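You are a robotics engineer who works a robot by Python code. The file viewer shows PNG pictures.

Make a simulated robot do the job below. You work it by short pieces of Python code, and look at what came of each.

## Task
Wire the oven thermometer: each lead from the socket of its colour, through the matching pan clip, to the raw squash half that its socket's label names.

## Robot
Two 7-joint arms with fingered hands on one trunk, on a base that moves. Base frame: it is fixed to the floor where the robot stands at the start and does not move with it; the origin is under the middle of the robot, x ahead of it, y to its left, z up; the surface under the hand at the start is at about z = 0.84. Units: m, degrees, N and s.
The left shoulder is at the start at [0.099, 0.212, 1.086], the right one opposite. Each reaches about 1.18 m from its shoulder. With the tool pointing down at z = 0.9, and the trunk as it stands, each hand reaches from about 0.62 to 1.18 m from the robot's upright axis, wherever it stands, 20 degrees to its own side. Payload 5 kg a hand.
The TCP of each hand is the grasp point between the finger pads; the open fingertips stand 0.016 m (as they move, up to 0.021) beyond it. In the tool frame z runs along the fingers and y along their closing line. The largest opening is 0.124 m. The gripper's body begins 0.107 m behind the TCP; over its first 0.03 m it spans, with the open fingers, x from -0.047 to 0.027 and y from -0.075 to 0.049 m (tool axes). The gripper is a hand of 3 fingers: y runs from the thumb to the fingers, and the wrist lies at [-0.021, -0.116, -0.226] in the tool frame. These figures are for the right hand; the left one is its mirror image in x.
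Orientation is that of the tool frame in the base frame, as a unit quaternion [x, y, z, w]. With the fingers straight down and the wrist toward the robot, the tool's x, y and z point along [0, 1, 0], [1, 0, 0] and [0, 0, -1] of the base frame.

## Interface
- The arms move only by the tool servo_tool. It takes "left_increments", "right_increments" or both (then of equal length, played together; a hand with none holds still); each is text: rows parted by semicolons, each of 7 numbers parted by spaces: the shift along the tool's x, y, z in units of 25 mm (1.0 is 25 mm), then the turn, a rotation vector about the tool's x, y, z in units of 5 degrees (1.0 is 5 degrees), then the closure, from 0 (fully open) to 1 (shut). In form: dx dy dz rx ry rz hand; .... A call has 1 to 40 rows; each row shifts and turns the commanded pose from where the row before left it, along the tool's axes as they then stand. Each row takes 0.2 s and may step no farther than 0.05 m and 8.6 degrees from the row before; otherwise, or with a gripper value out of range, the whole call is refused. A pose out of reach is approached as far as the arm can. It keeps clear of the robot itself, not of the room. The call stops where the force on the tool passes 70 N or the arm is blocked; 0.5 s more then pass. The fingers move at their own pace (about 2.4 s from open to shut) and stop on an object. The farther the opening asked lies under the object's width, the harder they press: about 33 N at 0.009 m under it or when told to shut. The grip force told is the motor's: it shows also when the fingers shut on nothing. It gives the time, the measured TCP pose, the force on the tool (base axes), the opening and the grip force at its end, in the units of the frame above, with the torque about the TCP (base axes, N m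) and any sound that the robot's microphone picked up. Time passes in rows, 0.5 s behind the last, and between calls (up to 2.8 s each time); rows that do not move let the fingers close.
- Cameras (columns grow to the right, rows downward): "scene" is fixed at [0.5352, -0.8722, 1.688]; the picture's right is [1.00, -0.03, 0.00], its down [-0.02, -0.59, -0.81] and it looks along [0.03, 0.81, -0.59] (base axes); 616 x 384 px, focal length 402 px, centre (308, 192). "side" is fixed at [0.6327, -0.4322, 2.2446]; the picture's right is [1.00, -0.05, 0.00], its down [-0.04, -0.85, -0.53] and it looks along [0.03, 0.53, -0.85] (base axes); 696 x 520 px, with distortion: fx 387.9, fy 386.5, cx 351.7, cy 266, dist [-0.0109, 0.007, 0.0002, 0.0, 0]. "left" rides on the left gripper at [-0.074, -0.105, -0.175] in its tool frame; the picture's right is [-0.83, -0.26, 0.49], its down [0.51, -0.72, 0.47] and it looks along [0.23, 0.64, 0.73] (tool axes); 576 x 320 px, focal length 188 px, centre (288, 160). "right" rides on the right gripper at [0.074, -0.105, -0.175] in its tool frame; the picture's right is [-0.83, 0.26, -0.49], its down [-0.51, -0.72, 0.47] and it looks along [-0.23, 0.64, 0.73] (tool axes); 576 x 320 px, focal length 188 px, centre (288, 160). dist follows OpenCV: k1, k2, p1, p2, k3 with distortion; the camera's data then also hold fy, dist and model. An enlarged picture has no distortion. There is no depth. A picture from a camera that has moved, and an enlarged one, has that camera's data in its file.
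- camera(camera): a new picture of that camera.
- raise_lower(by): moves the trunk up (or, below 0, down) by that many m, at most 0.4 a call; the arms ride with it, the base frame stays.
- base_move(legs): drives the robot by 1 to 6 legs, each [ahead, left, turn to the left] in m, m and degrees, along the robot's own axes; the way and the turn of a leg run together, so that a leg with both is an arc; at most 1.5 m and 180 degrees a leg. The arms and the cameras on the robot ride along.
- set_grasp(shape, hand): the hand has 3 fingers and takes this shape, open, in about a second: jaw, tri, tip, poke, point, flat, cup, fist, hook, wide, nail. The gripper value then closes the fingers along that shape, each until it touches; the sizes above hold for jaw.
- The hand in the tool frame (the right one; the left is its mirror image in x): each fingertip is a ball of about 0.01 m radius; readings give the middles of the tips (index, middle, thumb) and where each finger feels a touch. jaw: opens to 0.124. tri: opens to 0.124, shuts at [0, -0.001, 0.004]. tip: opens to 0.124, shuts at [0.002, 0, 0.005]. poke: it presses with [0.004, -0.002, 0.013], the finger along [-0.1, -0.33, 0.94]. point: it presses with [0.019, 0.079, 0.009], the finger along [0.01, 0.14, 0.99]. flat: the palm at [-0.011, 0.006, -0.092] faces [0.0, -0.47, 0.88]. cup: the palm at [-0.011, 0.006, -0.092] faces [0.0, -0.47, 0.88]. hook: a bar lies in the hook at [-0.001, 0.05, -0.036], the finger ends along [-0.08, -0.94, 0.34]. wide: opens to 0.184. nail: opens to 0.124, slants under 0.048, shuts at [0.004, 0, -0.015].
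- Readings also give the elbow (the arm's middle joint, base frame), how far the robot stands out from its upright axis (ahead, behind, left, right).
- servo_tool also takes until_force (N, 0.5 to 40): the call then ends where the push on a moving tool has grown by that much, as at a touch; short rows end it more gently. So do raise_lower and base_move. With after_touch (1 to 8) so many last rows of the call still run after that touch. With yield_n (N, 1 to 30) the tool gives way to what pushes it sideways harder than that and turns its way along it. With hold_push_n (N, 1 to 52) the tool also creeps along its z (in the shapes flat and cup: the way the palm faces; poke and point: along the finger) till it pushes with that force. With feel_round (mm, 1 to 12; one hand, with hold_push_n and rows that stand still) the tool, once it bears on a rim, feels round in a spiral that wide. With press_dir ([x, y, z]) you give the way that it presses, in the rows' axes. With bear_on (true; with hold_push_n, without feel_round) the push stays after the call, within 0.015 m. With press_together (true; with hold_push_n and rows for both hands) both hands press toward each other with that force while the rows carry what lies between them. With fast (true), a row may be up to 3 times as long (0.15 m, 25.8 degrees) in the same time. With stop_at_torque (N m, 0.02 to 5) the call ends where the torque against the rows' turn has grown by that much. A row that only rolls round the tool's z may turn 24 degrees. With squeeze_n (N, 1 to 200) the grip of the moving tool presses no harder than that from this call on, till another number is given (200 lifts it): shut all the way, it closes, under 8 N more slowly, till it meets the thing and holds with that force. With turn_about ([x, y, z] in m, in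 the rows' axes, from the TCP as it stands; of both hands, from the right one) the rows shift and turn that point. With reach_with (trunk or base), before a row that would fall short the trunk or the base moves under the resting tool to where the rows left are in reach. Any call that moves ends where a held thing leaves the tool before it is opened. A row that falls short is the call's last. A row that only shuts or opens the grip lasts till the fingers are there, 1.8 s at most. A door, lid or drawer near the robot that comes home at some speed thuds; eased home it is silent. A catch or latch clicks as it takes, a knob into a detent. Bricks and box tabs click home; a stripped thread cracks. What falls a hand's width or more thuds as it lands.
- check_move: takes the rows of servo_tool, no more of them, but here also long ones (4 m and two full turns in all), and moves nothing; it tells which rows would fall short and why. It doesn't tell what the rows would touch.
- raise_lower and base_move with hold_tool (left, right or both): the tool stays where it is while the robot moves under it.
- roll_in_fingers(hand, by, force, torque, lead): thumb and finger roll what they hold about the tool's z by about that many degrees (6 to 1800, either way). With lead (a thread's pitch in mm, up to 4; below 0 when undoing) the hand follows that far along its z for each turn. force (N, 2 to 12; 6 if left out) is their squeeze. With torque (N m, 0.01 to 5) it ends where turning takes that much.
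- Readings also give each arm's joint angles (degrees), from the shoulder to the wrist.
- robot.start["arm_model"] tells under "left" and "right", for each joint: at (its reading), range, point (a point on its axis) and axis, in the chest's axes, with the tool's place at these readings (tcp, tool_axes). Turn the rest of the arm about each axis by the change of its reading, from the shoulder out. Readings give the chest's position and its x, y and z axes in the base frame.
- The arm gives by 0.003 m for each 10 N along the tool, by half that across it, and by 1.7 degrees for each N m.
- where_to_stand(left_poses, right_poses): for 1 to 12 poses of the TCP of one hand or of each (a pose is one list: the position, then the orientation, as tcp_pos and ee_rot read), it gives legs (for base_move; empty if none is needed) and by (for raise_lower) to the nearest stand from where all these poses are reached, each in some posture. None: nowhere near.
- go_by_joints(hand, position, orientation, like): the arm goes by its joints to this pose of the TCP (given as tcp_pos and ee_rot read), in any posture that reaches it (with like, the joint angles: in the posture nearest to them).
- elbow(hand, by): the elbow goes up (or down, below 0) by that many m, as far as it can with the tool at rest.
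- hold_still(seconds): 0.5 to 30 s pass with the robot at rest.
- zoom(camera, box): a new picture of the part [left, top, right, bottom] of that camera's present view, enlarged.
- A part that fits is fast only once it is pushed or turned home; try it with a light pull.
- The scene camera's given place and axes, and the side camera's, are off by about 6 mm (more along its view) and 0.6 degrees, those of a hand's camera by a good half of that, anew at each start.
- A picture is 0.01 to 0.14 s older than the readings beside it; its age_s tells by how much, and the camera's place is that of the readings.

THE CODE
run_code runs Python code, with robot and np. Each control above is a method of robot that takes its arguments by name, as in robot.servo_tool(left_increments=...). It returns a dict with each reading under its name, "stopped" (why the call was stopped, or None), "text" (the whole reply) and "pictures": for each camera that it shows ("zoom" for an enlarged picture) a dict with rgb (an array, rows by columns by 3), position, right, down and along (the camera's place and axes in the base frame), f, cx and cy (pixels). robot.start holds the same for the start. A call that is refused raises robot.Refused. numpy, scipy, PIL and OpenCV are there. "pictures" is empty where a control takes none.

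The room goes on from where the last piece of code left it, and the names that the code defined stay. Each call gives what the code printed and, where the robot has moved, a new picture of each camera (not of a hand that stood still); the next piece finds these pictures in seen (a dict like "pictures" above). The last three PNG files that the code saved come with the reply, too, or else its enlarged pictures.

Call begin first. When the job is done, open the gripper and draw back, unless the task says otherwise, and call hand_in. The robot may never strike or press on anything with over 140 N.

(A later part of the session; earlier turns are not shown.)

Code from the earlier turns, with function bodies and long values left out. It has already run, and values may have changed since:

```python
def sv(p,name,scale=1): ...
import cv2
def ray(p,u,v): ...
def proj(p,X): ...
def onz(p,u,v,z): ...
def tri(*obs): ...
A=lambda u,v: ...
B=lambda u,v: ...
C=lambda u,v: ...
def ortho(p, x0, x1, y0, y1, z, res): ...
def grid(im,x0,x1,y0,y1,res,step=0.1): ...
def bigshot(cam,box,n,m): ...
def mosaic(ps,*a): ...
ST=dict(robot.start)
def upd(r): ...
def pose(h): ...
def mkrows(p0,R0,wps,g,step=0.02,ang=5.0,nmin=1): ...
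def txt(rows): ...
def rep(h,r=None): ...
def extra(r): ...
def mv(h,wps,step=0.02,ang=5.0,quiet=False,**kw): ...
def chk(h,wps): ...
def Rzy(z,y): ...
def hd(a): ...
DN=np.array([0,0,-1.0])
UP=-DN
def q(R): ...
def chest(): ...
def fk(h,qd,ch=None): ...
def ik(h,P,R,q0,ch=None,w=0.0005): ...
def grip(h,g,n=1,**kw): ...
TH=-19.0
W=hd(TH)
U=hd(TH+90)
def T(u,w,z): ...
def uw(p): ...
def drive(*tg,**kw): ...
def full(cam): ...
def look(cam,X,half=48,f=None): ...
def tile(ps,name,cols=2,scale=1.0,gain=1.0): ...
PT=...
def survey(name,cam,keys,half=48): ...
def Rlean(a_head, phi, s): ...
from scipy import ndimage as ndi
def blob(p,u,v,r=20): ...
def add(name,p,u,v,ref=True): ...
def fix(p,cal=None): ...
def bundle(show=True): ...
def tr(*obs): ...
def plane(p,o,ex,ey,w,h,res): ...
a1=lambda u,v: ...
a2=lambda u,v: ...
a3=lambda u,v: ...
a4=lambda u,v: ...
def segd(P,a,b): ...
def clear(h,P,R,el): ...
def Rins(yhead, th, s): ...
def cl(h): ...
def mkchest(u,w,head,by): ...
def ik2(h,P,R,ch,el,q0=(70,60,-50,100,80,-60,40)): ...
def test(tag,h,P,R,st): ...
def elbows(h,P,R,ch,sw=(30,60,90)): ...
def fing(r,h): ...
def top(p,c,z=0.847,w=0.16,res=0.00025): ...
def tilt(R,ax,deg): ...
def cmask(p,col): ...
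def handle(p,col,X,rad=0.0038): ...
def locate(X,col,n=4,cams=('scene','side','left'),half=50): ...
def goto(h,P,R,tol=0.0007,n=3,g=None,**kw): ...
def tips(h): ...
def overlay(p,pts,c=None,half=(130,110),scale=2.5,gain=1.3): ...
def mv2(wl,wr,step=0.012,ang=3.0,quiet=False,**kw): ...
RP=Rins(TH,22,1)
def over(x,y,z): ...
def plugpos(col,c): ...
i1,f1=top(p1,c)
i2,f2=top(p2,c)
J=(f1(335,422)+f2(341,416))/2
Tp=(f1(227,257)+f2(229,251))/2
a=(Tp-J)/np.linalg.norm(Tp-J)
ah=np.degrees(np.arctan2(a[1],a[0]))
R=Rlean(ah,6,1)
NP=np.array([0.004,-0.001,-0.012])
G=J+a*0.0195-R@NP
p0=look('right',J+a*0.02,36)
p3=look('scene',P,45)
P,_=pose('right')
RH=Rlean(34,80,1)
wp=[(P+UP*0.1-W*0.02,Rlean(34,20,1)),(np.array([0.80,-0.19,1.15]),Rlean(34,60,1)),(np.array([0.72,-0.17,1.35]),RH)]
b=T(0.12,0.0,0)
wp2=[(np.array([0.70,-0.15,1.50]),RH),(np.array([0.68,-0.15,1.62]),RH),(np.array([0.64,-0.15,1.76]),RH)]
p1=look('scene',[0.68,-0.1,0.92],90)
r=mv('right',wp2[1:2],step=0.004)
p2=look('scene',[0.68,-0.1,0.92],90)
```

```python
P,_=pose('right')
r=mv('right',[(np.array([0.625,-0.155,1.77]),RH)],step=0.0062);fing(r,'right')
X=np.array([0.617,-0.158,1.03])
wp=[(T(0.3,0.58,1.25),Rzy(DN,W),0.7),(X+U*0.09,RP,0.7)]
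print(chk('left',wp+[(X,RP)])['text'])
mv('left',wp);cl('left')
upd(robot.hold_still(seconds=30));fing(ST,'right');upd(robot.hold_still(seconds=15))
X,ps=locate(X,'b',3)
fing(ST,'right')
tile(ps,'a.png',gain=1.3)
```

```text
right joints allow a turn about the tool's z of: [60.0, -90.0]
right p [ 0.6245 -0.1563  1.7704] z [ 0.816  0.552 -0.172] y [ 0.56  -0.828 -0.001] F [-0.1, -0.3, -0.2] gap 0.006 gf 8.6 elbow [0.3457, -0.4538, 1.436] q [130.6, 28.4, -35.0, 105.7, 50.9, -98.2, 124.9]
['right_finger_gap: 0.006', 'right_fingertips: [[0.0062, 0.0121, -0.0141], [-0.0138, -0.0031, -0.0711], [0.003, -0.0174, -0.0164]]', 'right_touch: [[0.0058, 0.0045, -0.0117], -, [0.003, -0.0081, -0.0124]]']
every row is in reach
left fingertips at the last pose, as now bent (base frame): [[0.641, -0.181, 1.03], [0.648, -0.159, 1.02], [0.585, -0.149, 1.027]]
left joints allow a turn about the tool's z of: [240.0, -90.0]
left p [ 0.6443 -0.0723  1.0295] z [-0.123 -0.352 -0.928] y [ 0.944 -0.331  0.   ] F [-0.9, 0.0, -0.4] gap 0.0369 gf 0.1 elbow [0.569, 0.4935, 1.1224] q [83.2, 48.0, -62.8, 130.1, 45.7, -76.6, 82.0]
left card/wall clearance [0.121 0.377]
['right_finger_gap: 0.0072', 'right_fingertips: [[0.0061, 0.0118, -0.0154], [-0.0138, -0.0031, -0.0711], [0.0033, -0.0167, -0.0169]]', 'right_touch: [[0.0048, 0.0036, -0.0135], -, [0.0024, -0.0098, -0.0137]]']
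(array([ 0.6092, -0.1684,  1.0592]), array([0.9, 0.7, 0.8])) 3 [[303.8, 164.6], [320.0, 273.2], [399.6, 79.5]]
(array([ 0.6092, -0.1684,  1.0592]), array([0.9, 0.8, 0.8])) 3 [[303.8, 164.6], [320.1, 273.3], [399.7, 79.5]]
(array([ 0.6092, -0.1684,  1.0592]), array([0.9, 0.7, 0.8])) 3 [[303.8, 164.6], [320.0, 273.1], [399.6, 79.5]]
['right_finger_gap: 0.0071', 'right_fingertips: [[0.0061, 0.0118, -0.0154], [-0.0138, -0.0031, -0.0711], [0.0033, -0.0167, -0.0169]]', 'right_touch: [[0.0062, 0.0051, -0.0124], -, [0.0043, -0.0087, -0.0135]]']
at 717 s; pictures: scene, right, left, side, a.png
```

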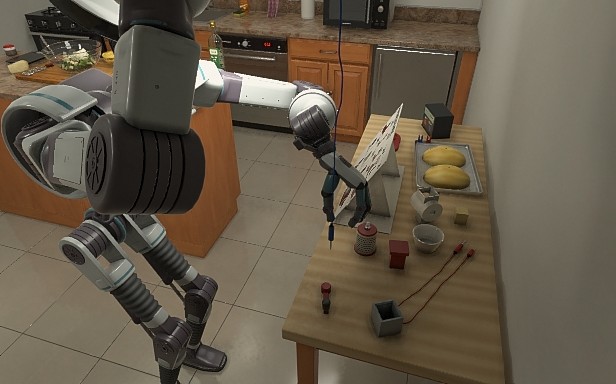

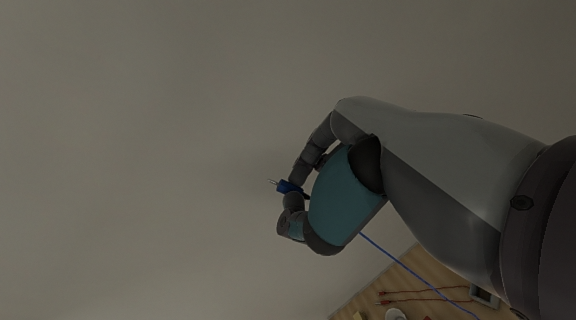

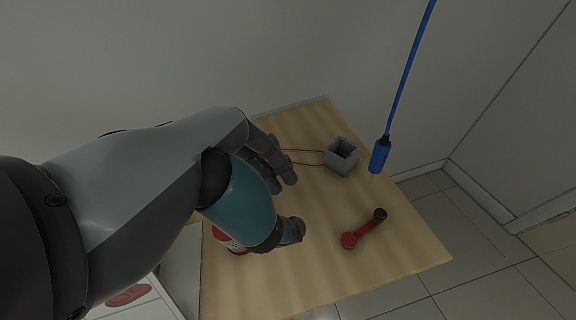

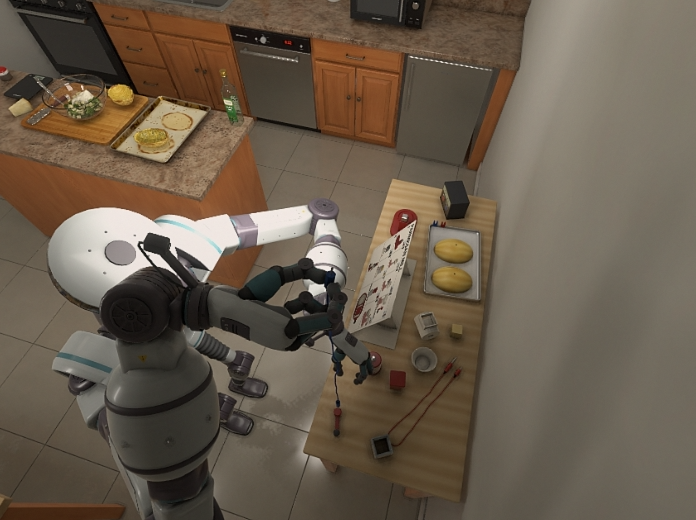

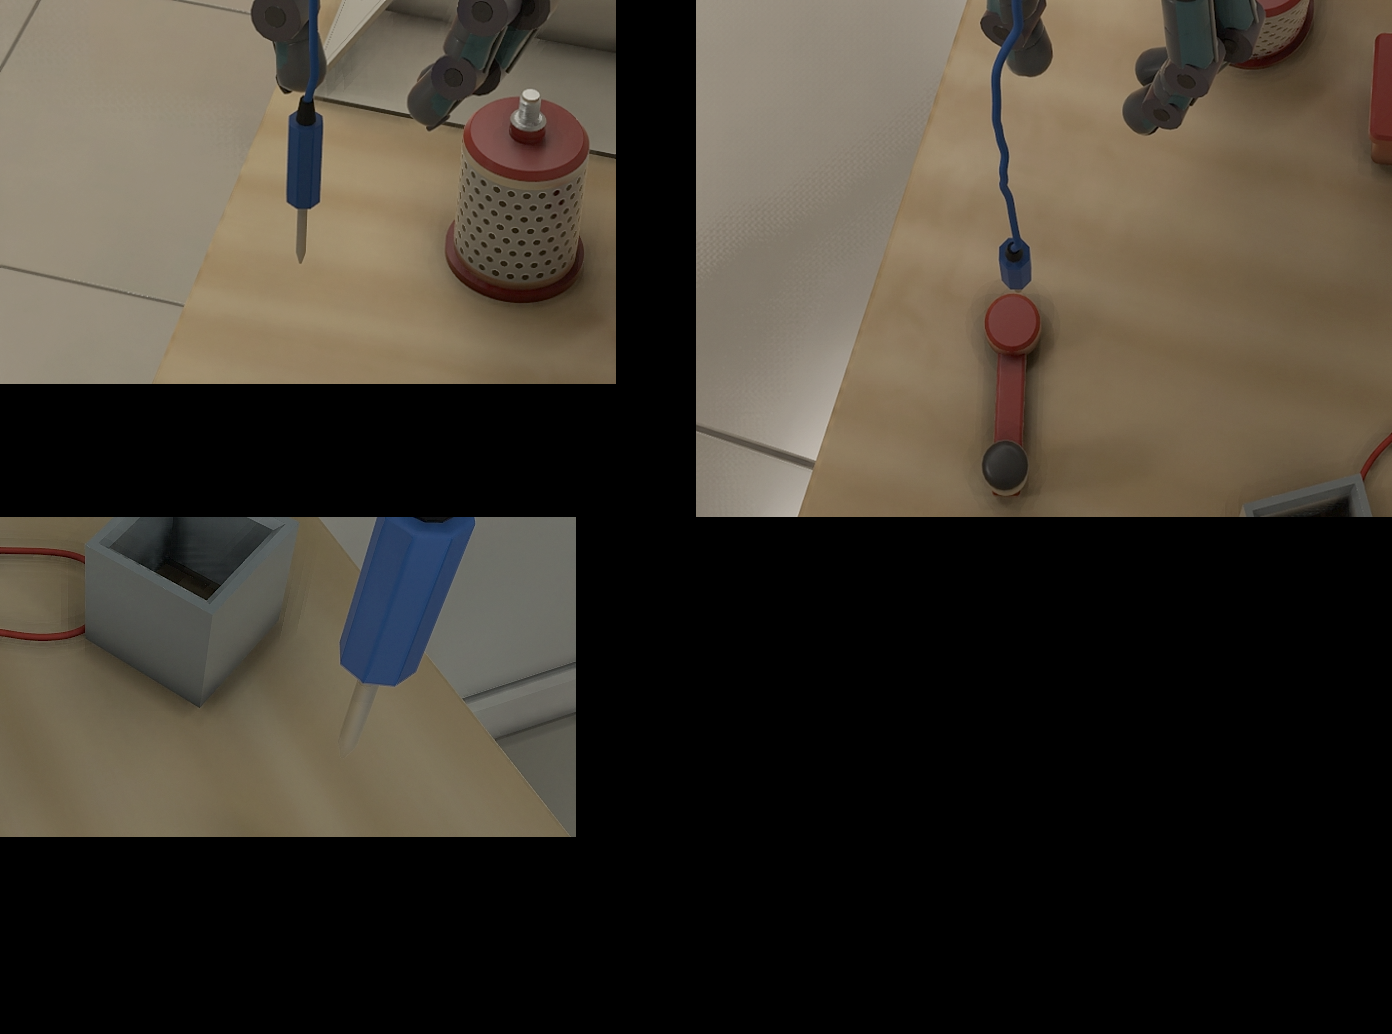

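```python
def handle(p,col,X,rad=0.0038):
    pf=fix(p);k=p['f']/((np.array(X)-pf['position'])@pf['along'])
    m=ndi.binary_closing(cmask(p,col),iterations=1)
    im=np.asarray(p['rgb']).astype(float)
    d=ndi.distance_transform_edt(m);core=d>rad*k*0.8
    lab,n=ndi.label(core)
    if n==0: return None
    uv=proj(pf,X);cs=np.array(ndi.center_of_mass(core,lab,range(1,n+1)))[:,::-1]
    i=np.argmin(np.linalg.norm(cs-uv,axis=1));mm=(ndi.distance_transform_edt(lab!=i+1)<=rad*k*0.8+1)&m
    # thin rim round the strain relief
    mm2=m&(ndi.distance_transform_edt(~mm)<0.004*k)
    yy,xx=np.nonzero(mm2);hull=cv2.convexHull(np.stack([xx,yy],1).astype(np.int32));M=cv2.moments(hull)
    return M['m10']/M['m00'],M['m01']/M['m00']
Jp=tr((ps[0],307,101),(ps[1],1016-696,247))[0]
Tp=tr((ps[0],301,263),(ps[2],346,751-517))[0]
print(Jp,Tp,Tp-Jp)
X2,ps=locate(X,'b',1);print(X2)
Xh=np.array([(Jp[0]+Tp[0])/2,(Jp[1]+Tp[1])/2,Tp[2]+0.034+0.025])
G=Xh-RP@np.array([0,0.005,0.004])
goto('left',G,RP,step=0.008)
ps0=[look(c,Xh,48 if c=='left' else 52) for c in('scene','side','left')]
t=tips('left');pts=[(Xh,0),(t[0],0),(t[1],0),(t[2],0)]
tile([overlay(ps0[0],pts)[0],overlay(ps0[1],pts)[0],overlay(ps0[2],pts,half=(216,183),scale=1.5)[0]],'a.png',cols=3)
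```

```text
[ 0.6103 -0.1652  1.0889] [ 0.6092 -0.1677  1.008 ] [-0.0011 -0.0026 -0.0809]
(array([ 0.6092, -0.1678,  1.0627]), array([0.5, 0.5, 0.6])) 3 [[319.3, 197.4], [338.0, 256.7], [304.4, 162.1]]
[ 0.6092 -0.1678  1.0627]
left p [ 0.6054 -0.1626  1.0695] z [-0.123 -0.352 -0.928] y [ 0.944 -0.331  0.   ] F [0.2, 0.2, 0.1] gap 0.0369 gf 0.1 elbow [0.6115, 0.3843, 1.1234] q [89.1, 34.4, -64.9, 127.8, 44.3, -86.9, 88.7]
at 721 s; pictures: scene, left, side, a.png
```

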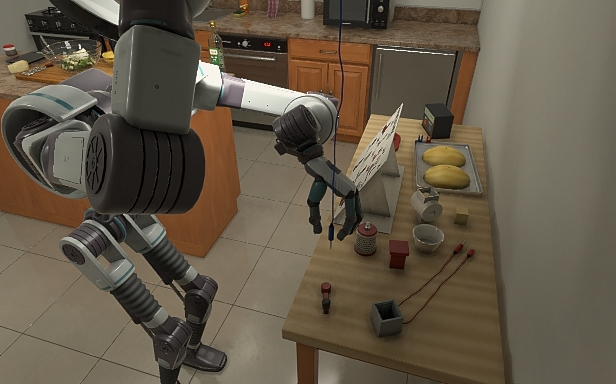

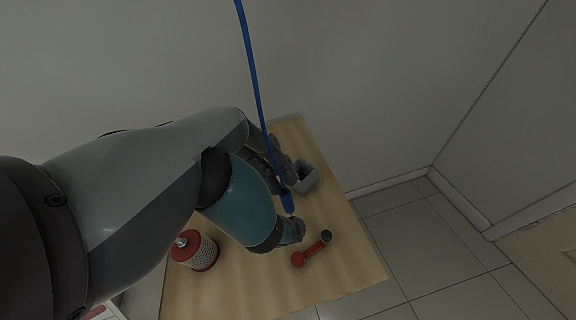

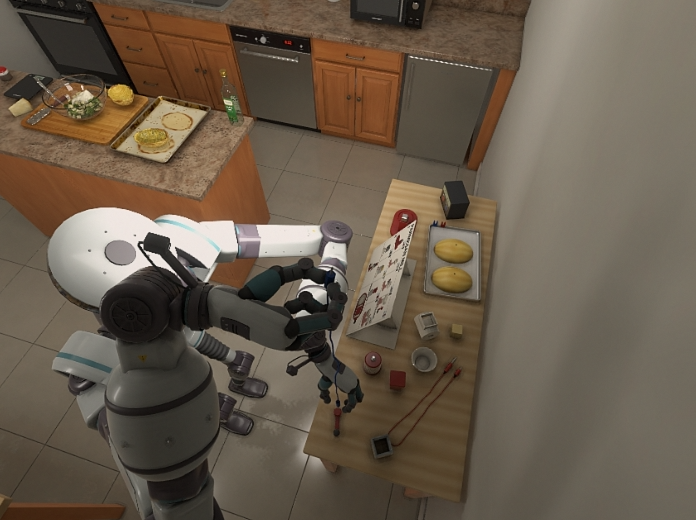

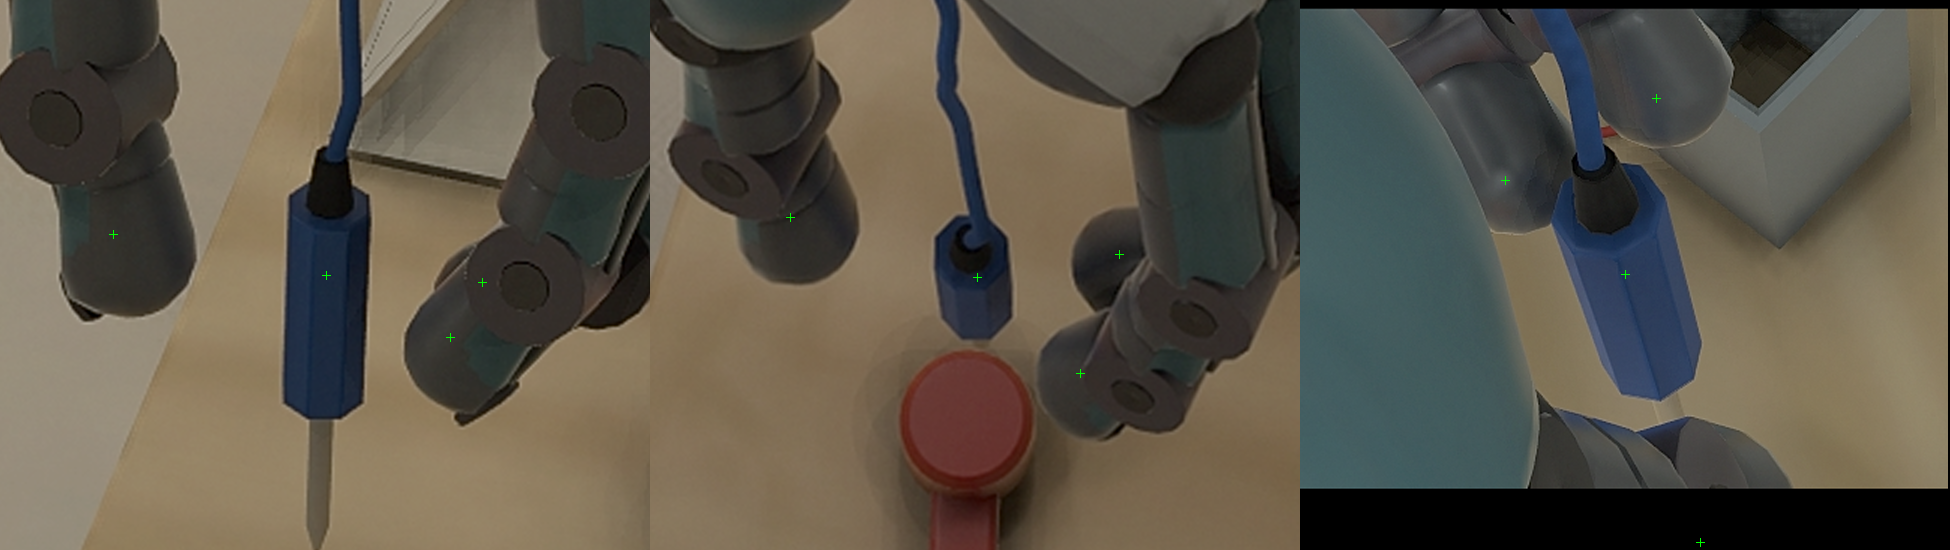

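```python
G=G+U*0.002
goto('left',G,RP,step=0.008)
o=[]
for g in(0.76,0.8,0.84,0.88): grip('left',g,2,squeeze_n=6)
fing(ST,'left');o.append(overlay(look('side',Xh,52),[(Xh,0)])[0])
for g in(0.92,): grip('left',g,3,squeeze_n=6)
fing(ST,'left');o.append(overlay(look('side',Xh,52),[(Xh,0)])[0])
r=grip('left',1.0,6,squeeze_n=6);rep('left',r);fing(r,'left');o.append(overlay(look('side',Xh,52),[(Xh,0)])[0])
r=grip('left',1.0,4,squeeze_n=12);rep('left',r);fing(r,'left')
ps=[look(c,Xh,48 if c=='left' else 52) for c in('scene','side','left')]
pts=[(Xh,0)]
tile(o+[overlay(ps[0],pts)[0],overlay(ps[1],pts)[0],overlay(ps[2],pts,half=(216,183),scale=1.5)[0]],'a.png',cols=3)
```

```text
left p [ 0.6067 -0.1631  1.0705] z [-0.125 -0.354 -0.927] y [ 0.944 -0.33  -0.001] F [0.0, -0.5, 0.1] gap 0.0369 gf 0.0 elbow [0.611, 0.3855, 1.1233] q [89.0, 34.5, -64.8, 127.7, 44.3, -86.8, 88.5]
['left_finger_gap: 0.0142', 'left_fingertips: [[-0.0119, 0.0169, 0.0054], [0.0135, 0.0181, 0.0036], [-0.0004, -0.0183, 0.0029]]']
['left_finger_gap: 0.0077', 'left_fingertips: [[-0.0119, 0.0137, 0.0047], [0.013, 0.0134, 0.0037], [0.0016, -0.014, 0.0029]]', 'left_touch: [[-0.0082, 0.0071, 0.0041], -, [-0.0015, -0.0047, 0.0041]]']
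left p [ 0.6068 -0.1632  1.0706] z [-0.125 -0.354 -0.927] y [ 0.944 -0.33  -0.001] F [1.0, -0.4, -0.3] gap 0.007 gf 5.5 elbow [0.611, 0.3855, 1.1233] q [89.0, 34.5, -64.8, 127.7, 44.3, -86.8, 88.5]
['left_finger_gap: 0.007', 'left_fingertips: [[-0.0129, 0.0137, 0.0047], [0.0132, 0.0116, 0.0033], [0.0003, -0.0135, 0.0026]]', 'left_touch: [[-0.0089, 0.0075, 0.0038], -, [-0.0019, -0.0037, 0.0037]]']
left p [ 0.6068 -0.1632  1.0706] z [-0.125 -0.354 -0.927] y [ 0.944 -0.33  -0.001] F [-0.2, 0.3, -0.1] gap 0.004 gf 8.3 elbow [0.611, 0.3855, 1.1233] q [89.0, 34.5, -64.8, 127.7, 44.3, -86.8, 88.5]
['left_finger_gap: 0.004', 'left_fingertips: [[-0.0126, 0.0134, 0.0064], [0.0138, 0.0073, 0.0034], [0.0009, -0.0112, 0.0025]]', 'left_touch: [[-0.0087, 0.0087, 0.0038], [0.0062, 0.0037, 0.0102], [-0.002, -0.0028, 0.0039]]']
at 732 s; pictures: scene, left, side, a.png
```

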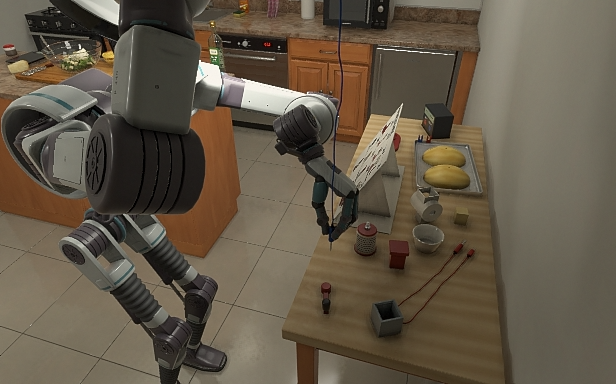

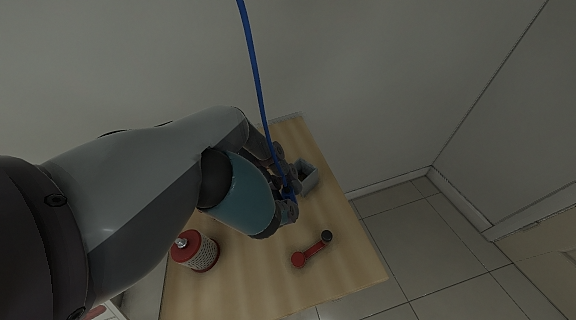

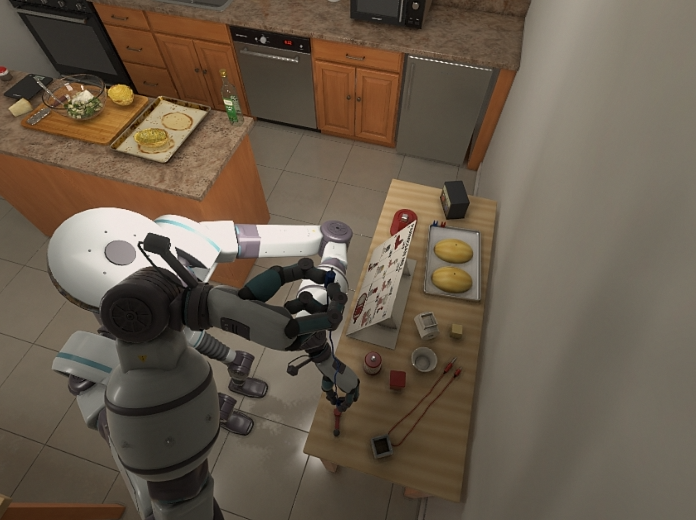

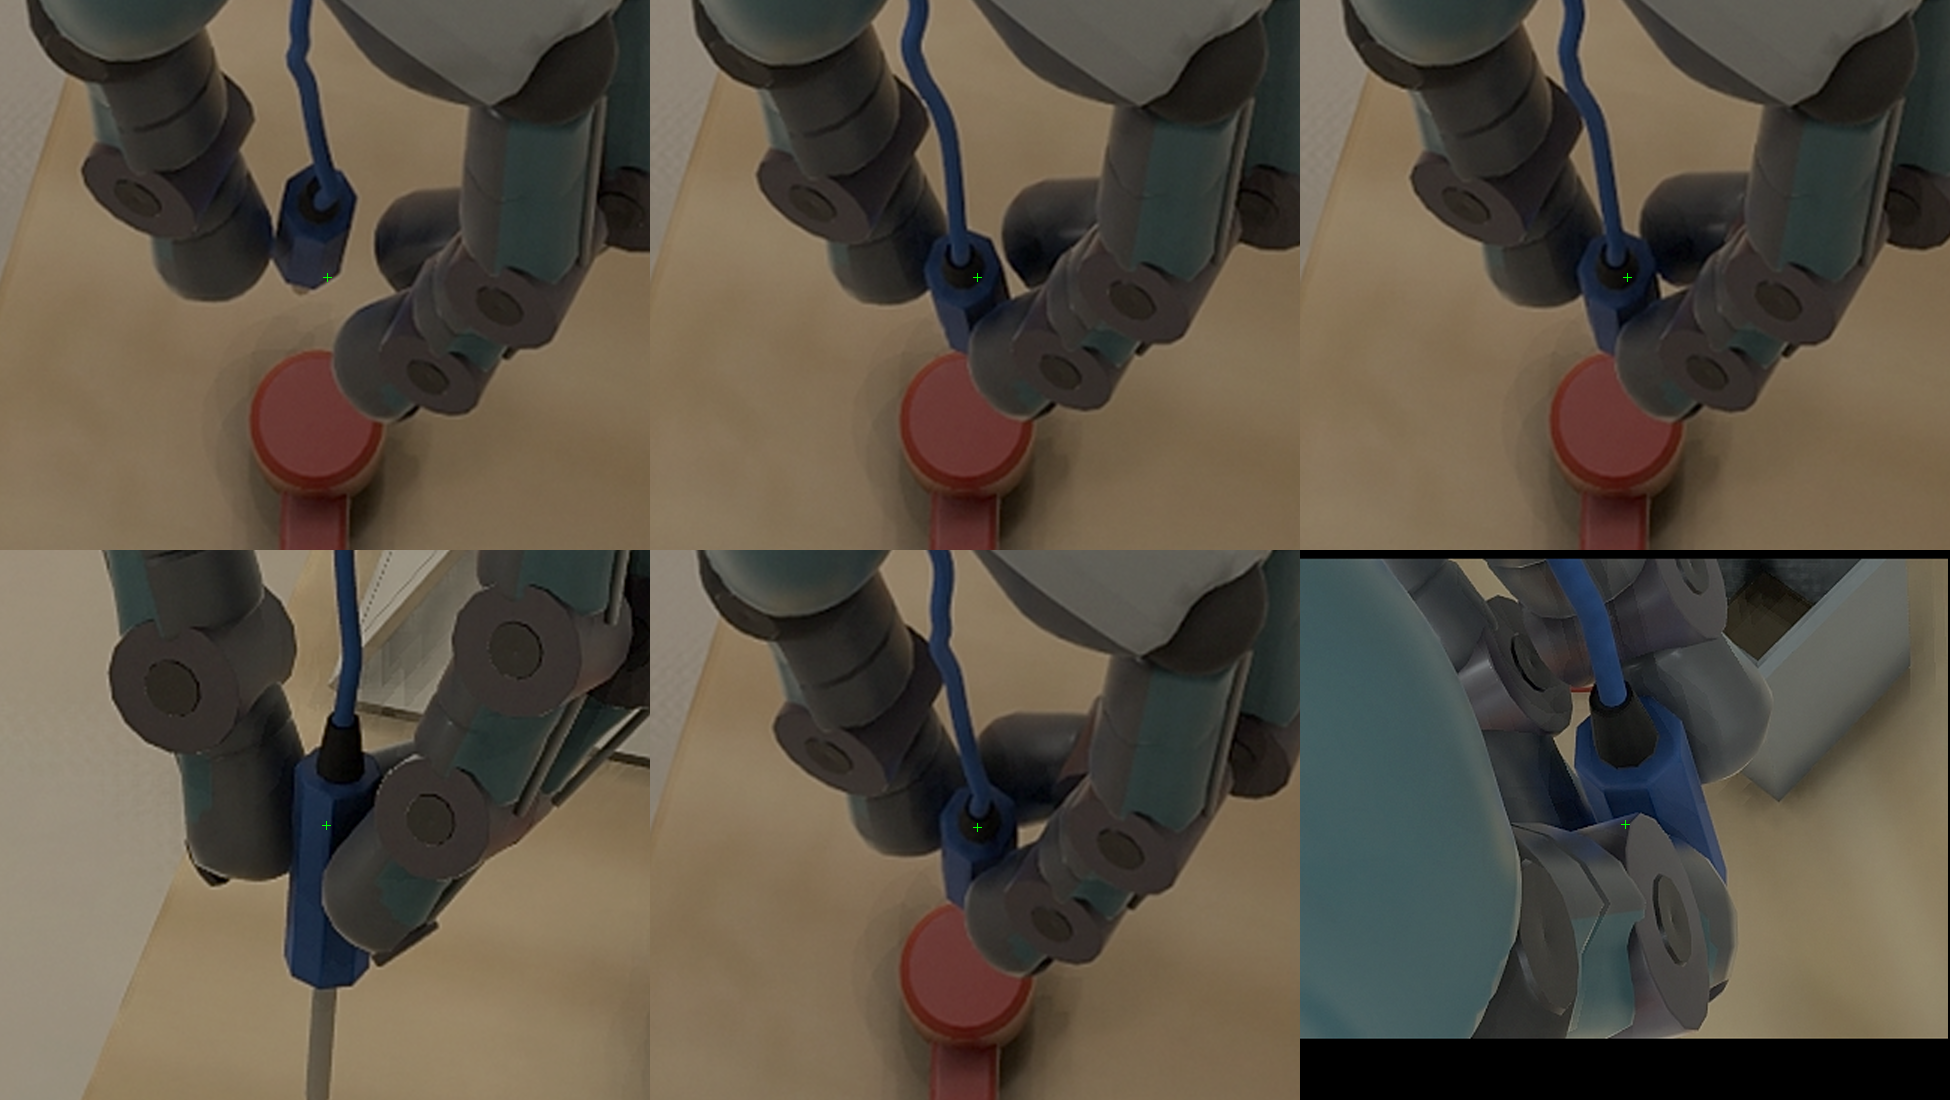

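```python
RL=tilt(Rins(TH,22,1),-U,20)
print(RL[:,2])
RR=Rlean(20,50,1)
wl=[(T(0.12,0.62,1.15),RP),(T(0.33,0.62,1.45),RL)]
wr=[(T(-0.05,0.66,1.65),RH),(T(-0.05,0.66,1.45),RR)]
print(chk('left',wl)['text']);print(chk('right',wr)['text'])
r=mv2(wl,wr);fing(r,'left');fing(r,'right')
```

```text
[ 0.1779 -0.4574 -0.8713]
every row is in reach
left fingertips at the last pose, as now bent (base frame): [[0.7, 0.093, 1.454], [0.705, 0.118, 1.445], [0.684, 0.114, 1.443]]
every row is in reach
right fingertips at the last pose, as now bent (base frame): [[0.605, -0.274, 1.464], [0.548, -0.28, 1.486], [0.592, -0.249, 1.463]]
left p [0.6916 0.1097 1.4493] z [ 0.182 -0.46  -0.869] y [ 0.89  -0.298  0.344] F [0.1, 0.4, -1.0] gap 0.0043 gf 11.5 elbow [0.5339, 0.5845, 1.293] q [109.1, 61.7, -36.1, 123.7, 77.3, -85.9, 61.2]
right p [ 0.6094 -0.2615  1.4494] z [ 0.719  0.26  -0.645] y [ 0.342 -0.94   0.003] F [-1.3, -0.3, -1.0] gap 0.0071 gf 7.7 elbow [0.2175, -0.56, 1.362] q [123.7, 51.0, -56.9, 127.1, 60.5, -104.9, 130.3]
['left_finger_gap: 0.0043', 'left_fingertips: [[-0.0121, 0.0138, 0.0052], [0.0121, 0.0076, 0.003], [0.0006, -0.0121, 0.0027]]', 'left_touch: [[-0.0082, 0.0077, 0.0045], [0.0069, 0.0036, 0.0128], [-0.0026, -0.0031, 0.0043]]']
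['right_finger_gap: 0.0071', 'right_fingertips: [[0.0061, 0.0118, -0.0154], [-0.0138, -0.0031, -0.0711], [0.0033, -0.0167, -0.0169]]', 'right_touch: [[0.006, 0.0048, -0.0126], -, [0.0039, -0.0088, -0.0139]]']
at 742 s; pictures: scene, right, left, side
```

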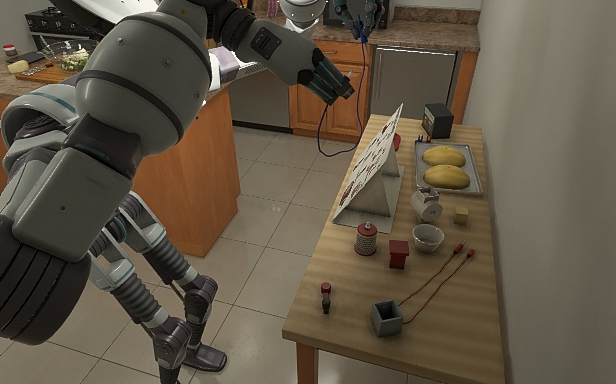

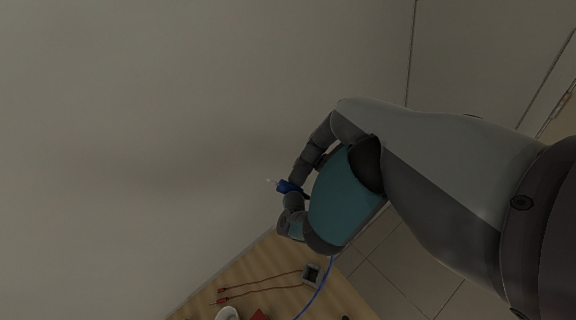

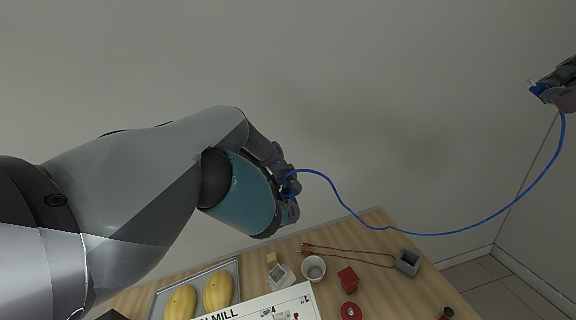

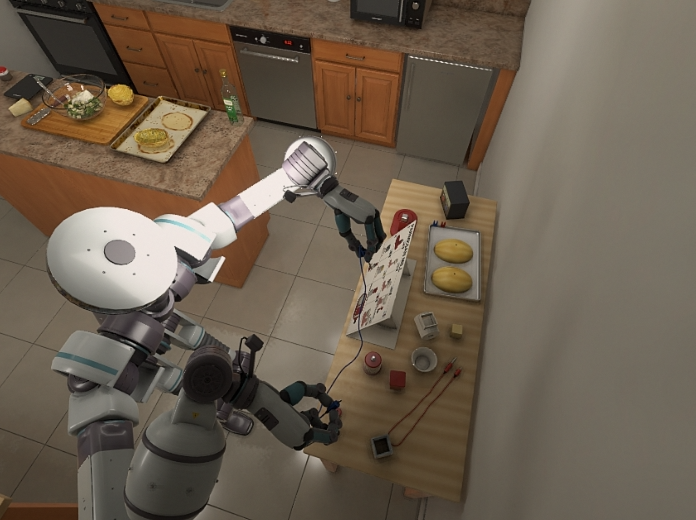

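```python
r=upd(robot.raise_lower(by=0.06));extra(r)
a_=T(0.3,0.12,0);b=T(1.2,0.13,0)
drive((a_[0],a_[1],TH),(b[0],b[1],-30))
rep('left');rep('right');fing(ST,'left');fing(ST,'right');print(uw(ST['left_tcp_pos']),uw(ST['right_tcp_pos']),ST['chest position'])
```

```text
[0.5974, 1.0647, -30.0] None [0.678, 0.26, 0.687, 0.597]
left p [1.239  0.9539 1.5094] z [ 0.089 -0.483 -0.871] y [ 0.814 -0.468  0.343] F [0.2, 0.7, -0.8] gap 0.0054 gf 11.8 elbow [1.1804, 1.4153, 1.3193] q [92.2, 54.2, -27.0, 120.7, 71.6, -91.7, 56.7]
right p [1.086  0.6062 1.5088] z [ 0.756  0.12  -0.643] y [ 0.155 -0.988 -0.003] F [0.9, -0.3, 0.1] gap 0.0071 gf 8.0 elbow [0.7037, 0.4255, 1.3335] q [97.8, 40.3, -37.8, 124.1, 47.6, -115.1, 118.5]
['left_finger_gap: 0.0054', 'left_fingertips: [[-0.0118, 0.013, 0.0046], [0.0125, 0.0058, 0.0022], [-0.0001, -0.0119, 0.0031]]', 'left_touch: [[-0.008, 0.0081, 0.0042], -, [-0.0029, -0.0035, 0.0033]]']
['right_finger_gap: 0.0071', 'right_fingertips: [[0.0061, 0.0118, -0.0154], [-0.0138, -0.0031, -0.0711], [0.0033, -0.0167, -0.0169]]', 'right_touch: [[0.0065, 0.0057, -0.013], -, [0.0034, -0.009, -0.014]]']
[1.3053 0.8609 1.5094] [0.9267 0.8295 1.5088] [0.6119, 1.0597, 1.3514]
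at 754 s; pictures: scene, right, left, side
```

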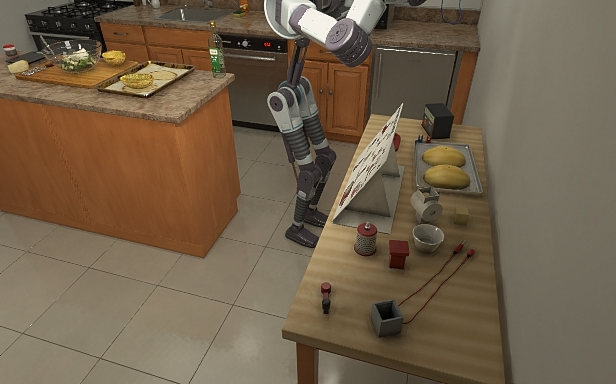

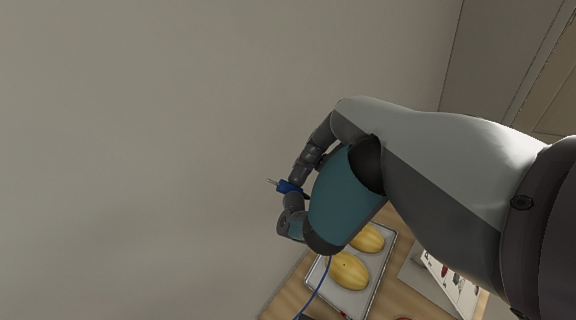

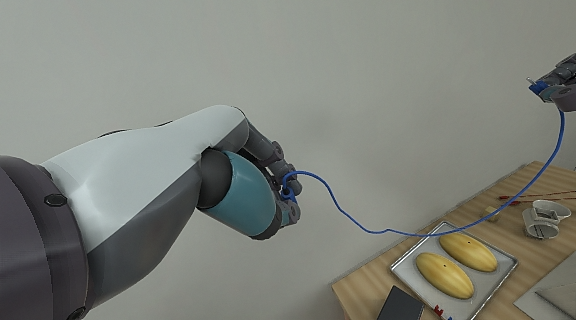

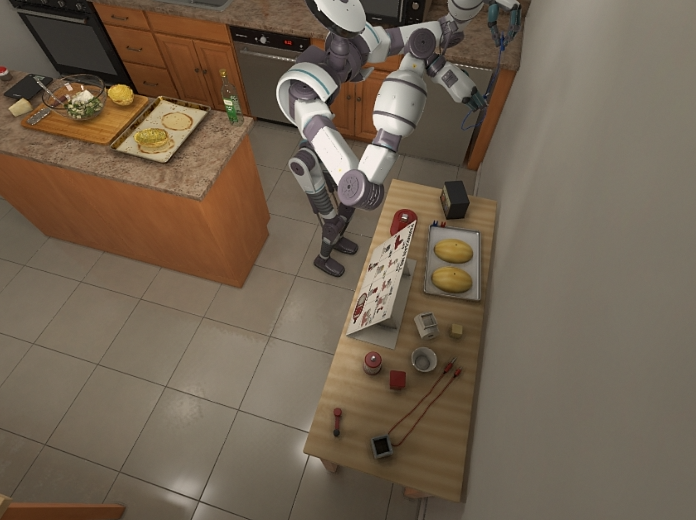

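```python
def drive(*tg,**kw):
    x,y,h=ST['robot x, y, heading'];legs=[]
    for (X_,Y_,H) in tg:
        d=np.array([X_-x,Y_-y,0]);m=(h+H)/2
        legs.append([float(d@hd(m)),float(d@hd(m+90)),float(H-h)]);x,y,h=X_,Y_,H
    r=upd(robot.base_move(legs=legs,**kw));extra(r);print(ST['robot x, y, heading'],r['stopped'],ST['stands out']);return r
SA=2.6;SN=hd(SA)
RS=Rlean(SA,6,1)
wr=[(PT['sB']-SN*0.10+UP*0.35,Rlean(SA,25,1)),(PT['sB']-SN*0.11+UP*0.09,RS)]
wl=[(T(1.38,0.80,1.4),RL),(T(1.42,0.85,1.15),RP)]
print(chk('left',wl)['text']);print(chk('right',wr+[(PT['sB']-SN*0.02-UP*0.012,RS)])['text'])
r=mv2(wl[:1],wr[:1]);cl('right');cl('left')
r=mv2(wl[1:],wr[1:]);cl('right');cl('left');fing(r,'left');fing(r,'right')
upd(robot.hold_still(seconds=1))
P,R=pose('right');c=P+R@(NP+[0.012,0,0])
m=[look('right',c,36),look('left',c,48),look('scene',c,52),look('side',c,58)]
tile(m,'a.png',gain=1.4,scale=1.3)
```

```text
every row is in reach
left fingertips at the last pose, as now bent (base frame): [[1.274, 1.051, 1.149], [1.275, 1.076, 1.143], [1.254, 1.07, 1.147]]
every row is in reach
right fingertips at the last pose, as now bent (base frame): [[1.113, 0.713, 0.88], [1.088, 0.726, 0.933], [1.109, 0.741, 0.881]]
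left p [1.2058 1.0447 1.3999] z [ 0.176 -0.463 -0.869] y [ 0.887 -0.307  0.343] F [0.1, 0.9, -0.1] gap 0.0048 gf 12.3 elbow [1.0693, 1.5721, 1.3055] q [69.1, 75.9, -16.2, 138.5, 69.7, -80.5, 69.4]
right p [1.0287 0.7205 1.2261] z [ 0.418  0.02  -0.908] y [ 0.047 -0.999  0.   ] F [-0.8, 0.2, 1.0] gap 0.0071 gf 8.5 elbow [0.7148, 0.431, 1.4095] q [112.5, 40.1, -86.6, 138.5, 63.4, -115.1, 155.3]
right card/wall clearance [0.265 0.333]
left card/wall clearance [0.704 0.233]
left p [1.2646 1.0656 1.1506] z [-0.118 -0.355 -0.927] y [ 0.947 -0.321  0.003] F [0.2, 0.9, 0.2] gap 0.0043 gf 12.2 elbow [1.0263, 1.6118, 1.303] q [43.5, 83.2, -25.5, 129.8, 66.8, -59.7, 66.0]
right p [1.0202 0.7206 0.9644] z [ 0.114  0.008 -0.993] y [ 0.044 -0.999 -0.003] F [0.0, 0.6, -0.1] gap 0.0073 gf 7.9 elbow [0.78, 0.4626, 1.3404] q [104.9, 31.6, -113.7, 127.3, 55.8, -102.9, 158.6]
right card/wall clearance [0.157 0.318]
left card/wall clearance [0.666 0.161]
['left_finger_gap: 0.0043', 'left_fingertips: [[-0.0118, 0.013, 0.0046], [0.0125, 0.0058, 0.0022], [-0.0001, -0.0119, 0.0031]]', 'left_touch: [[-0.0074, 0.008, 0.0045], [0.0041, 0.0038, 0.0051], [-0.0024, -0.0043, 0.0028]]']
['right_finger_gap: 0.0073', 'right_fingertips: [[0.0061, 0.0118, -0.0154], [-0.0138, -0.0031, -0.0711], [0.0026, -0.0154, -0.0177]]', 'right_touch: [[0.0061, 0.0038, -0.0127], -, [0.0025, -0.0091, -0.014]]']
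at 766 s; pictures: scene, right, left, side, a.png
```

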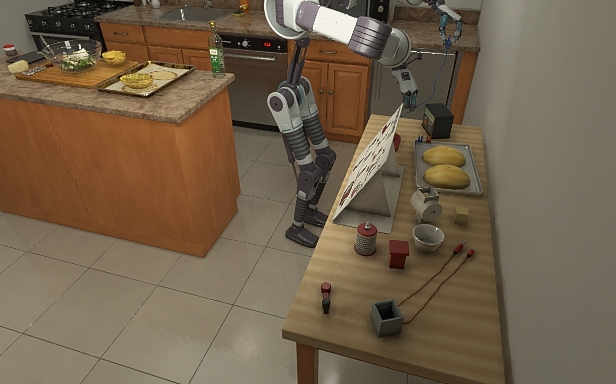

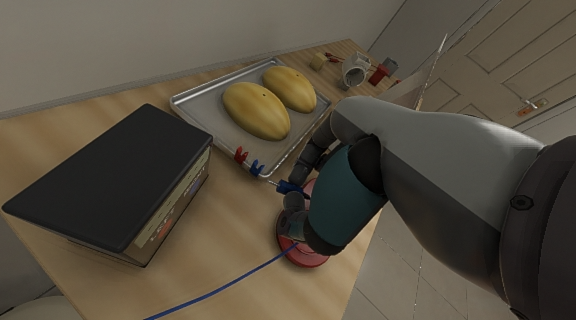

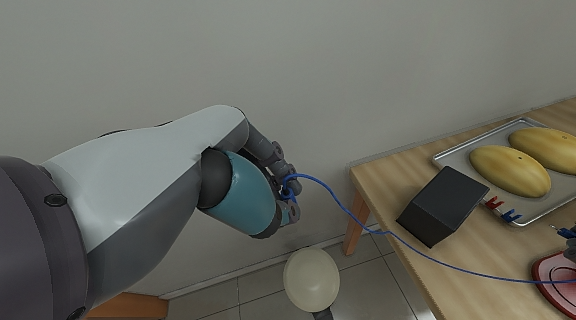

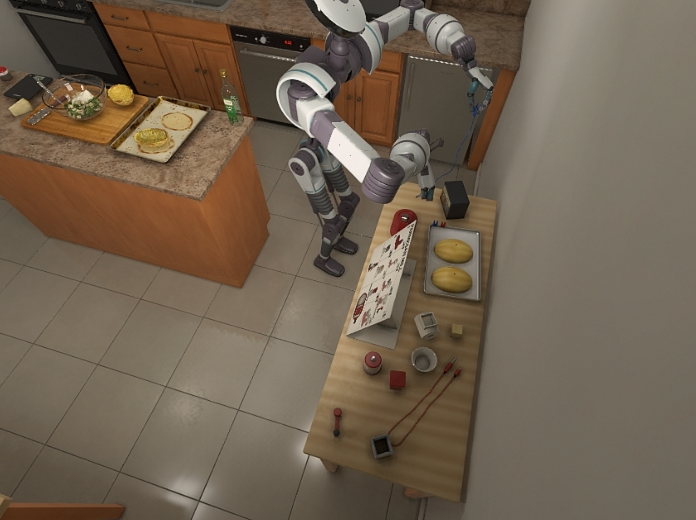

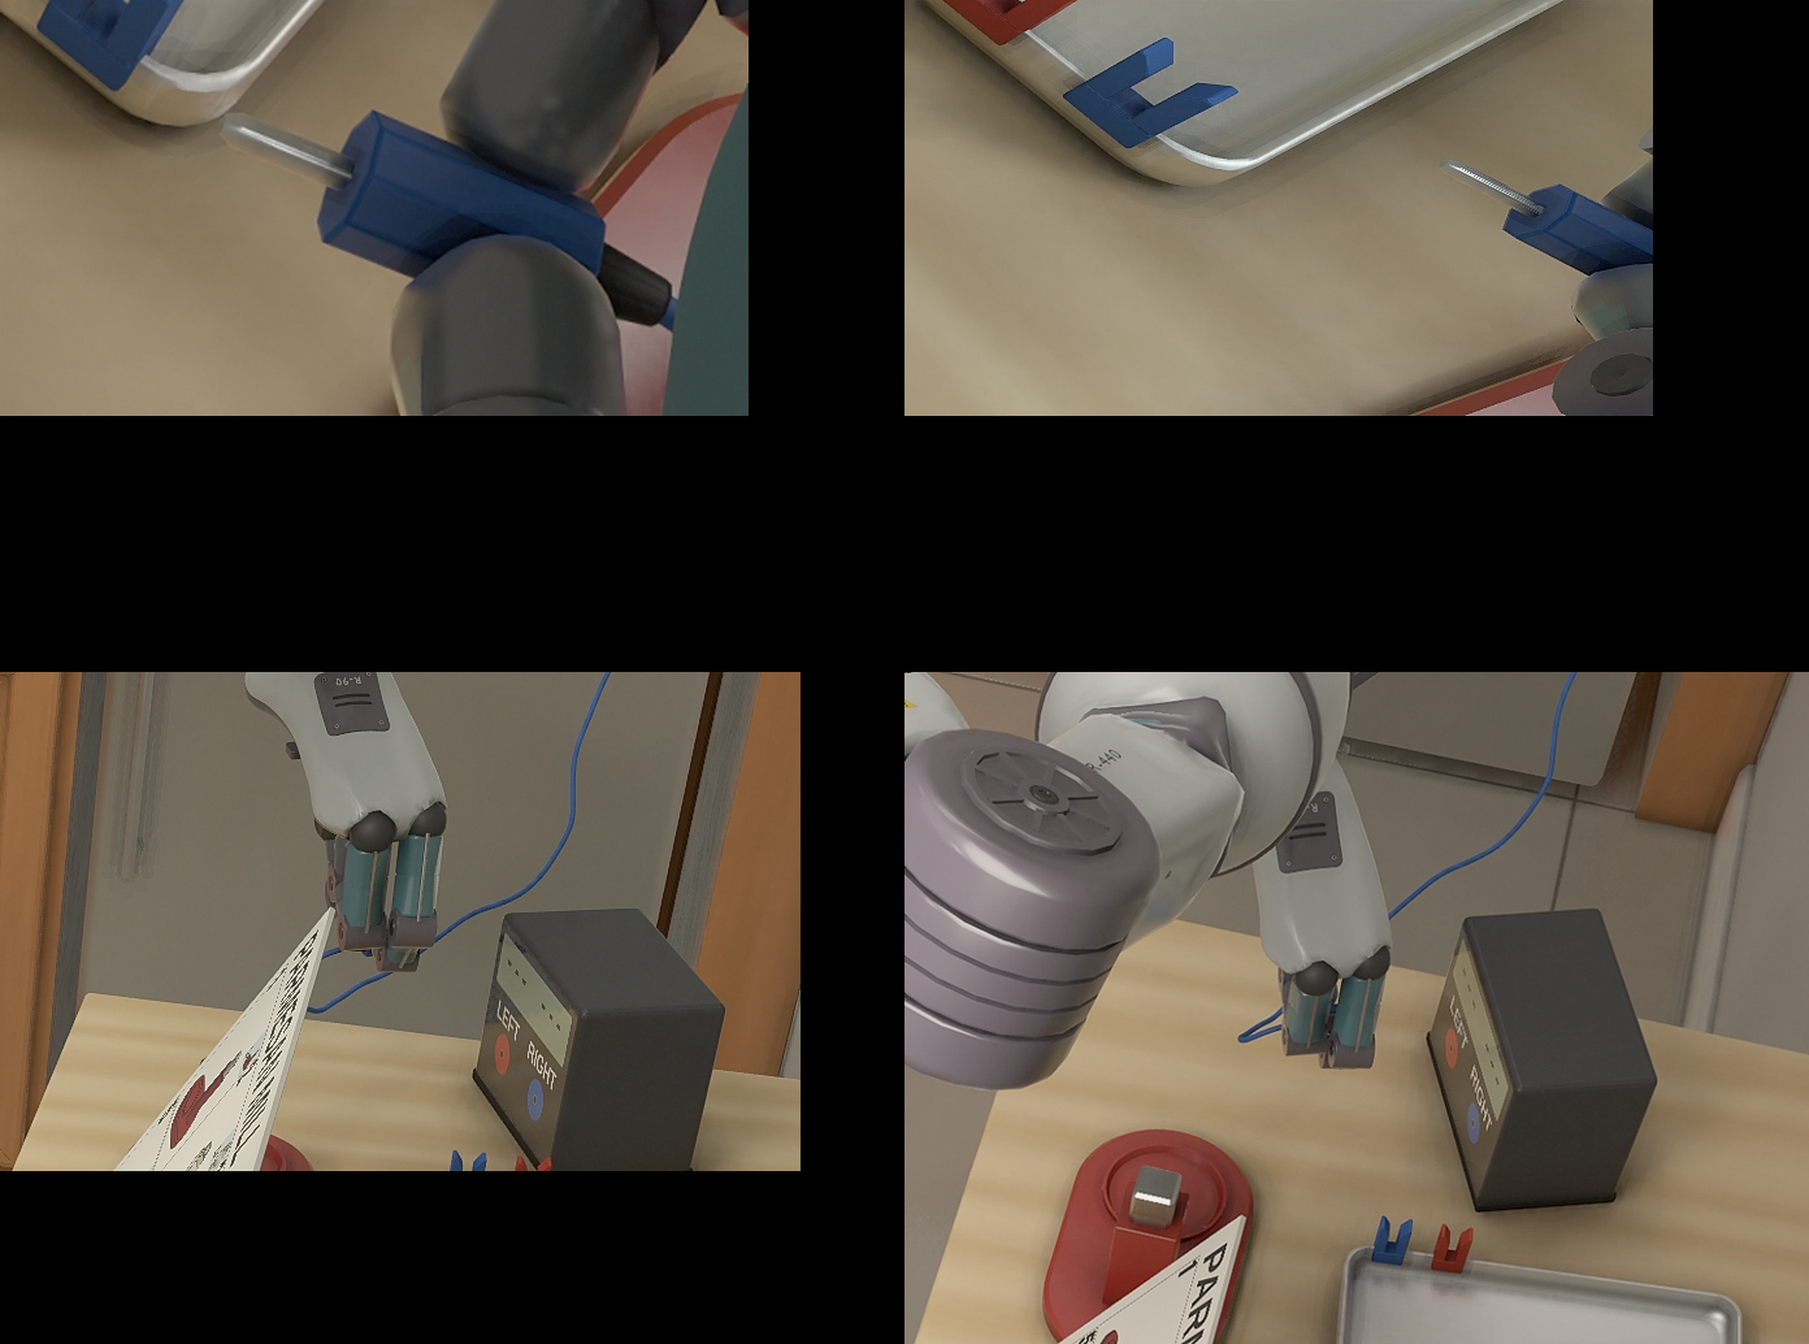

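```python
RV=Rzy(hd(-80)+DN,hd(-80));PV=np.array([1.125,0.99,0.95])
wl=[(np.array([1.18,1.03,1.08]),Rzy(hd(-55)*0.5+DN,hd(-55))),(PV,RV)]
print(chk('left',wl)['text'])
mv('left',wl,step=0.012,ang=3);fing(ST,'left')
goto('right',PT['sB']-SN*0.075+UP*0.035,RS,step=0.008)
upd(robot.hold_still(seconds=1))
P,R=pose('right');c=P+R@(NP+[0.012,0,0])
m=[look('right',c,36),look('left',c+SN*0.02,36),look('scene',c,52),look('side',c,58)]
tile(m[:2],'a.png',gain=1.4,scale=1.6);tile(m[2:],'b.png',gain=1.4,scale=1.3)
```

```text
every row is in reach
left fingertips at the last pose, as now bent (base frame): [[1.116, 0.977, 0.956], [1.139, 0.988, 0.953], [1.124, 0.998, 0.939]]
left joints allow a turn about the tool's z of: [230.0, -10.0]
left p [1.1252 0.9915 0.9486] z [ 0.123 -0.695 -0.709] y [ 0.13  -0.697  0.705] F [-0.2, -0.3, -1.0] gap 0.0014 gf 8.6 elbow [0.8416, 1.59, 1.0451] q [-8.0, 49.2, -1.7, 125.2, -69.2, 24.7, 111.6]
['left_finger_gap: 0.0014', 'left_fingertips: [[-0.0128, 0.0138, 0.0059], [0.0131, 0.0048, 0.0035], [0.0026, -0.0098, 0.0028]]', 'left_touch: [[-0.0094, 0.0082, 0.0053], [0.0051, 0.0042, 0.0046], [0.0, -0.0021, 0.0033]]']
right p [1.0544 0.7219 0.9122] z [ 0.102  0.    -0.995] y [ 0.046 -0.999  0.004] F [-1.0, -0.2, -0.3] gap 0.007 gf 8.2 elbow [0.8041, 0.4804, 1.309] q [101.0, 27.5, -115.9, 119.2, 52.7, -99.5, 157.4]
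at 777 s; pictures: scene, right, left, side, a.png, b.png
```

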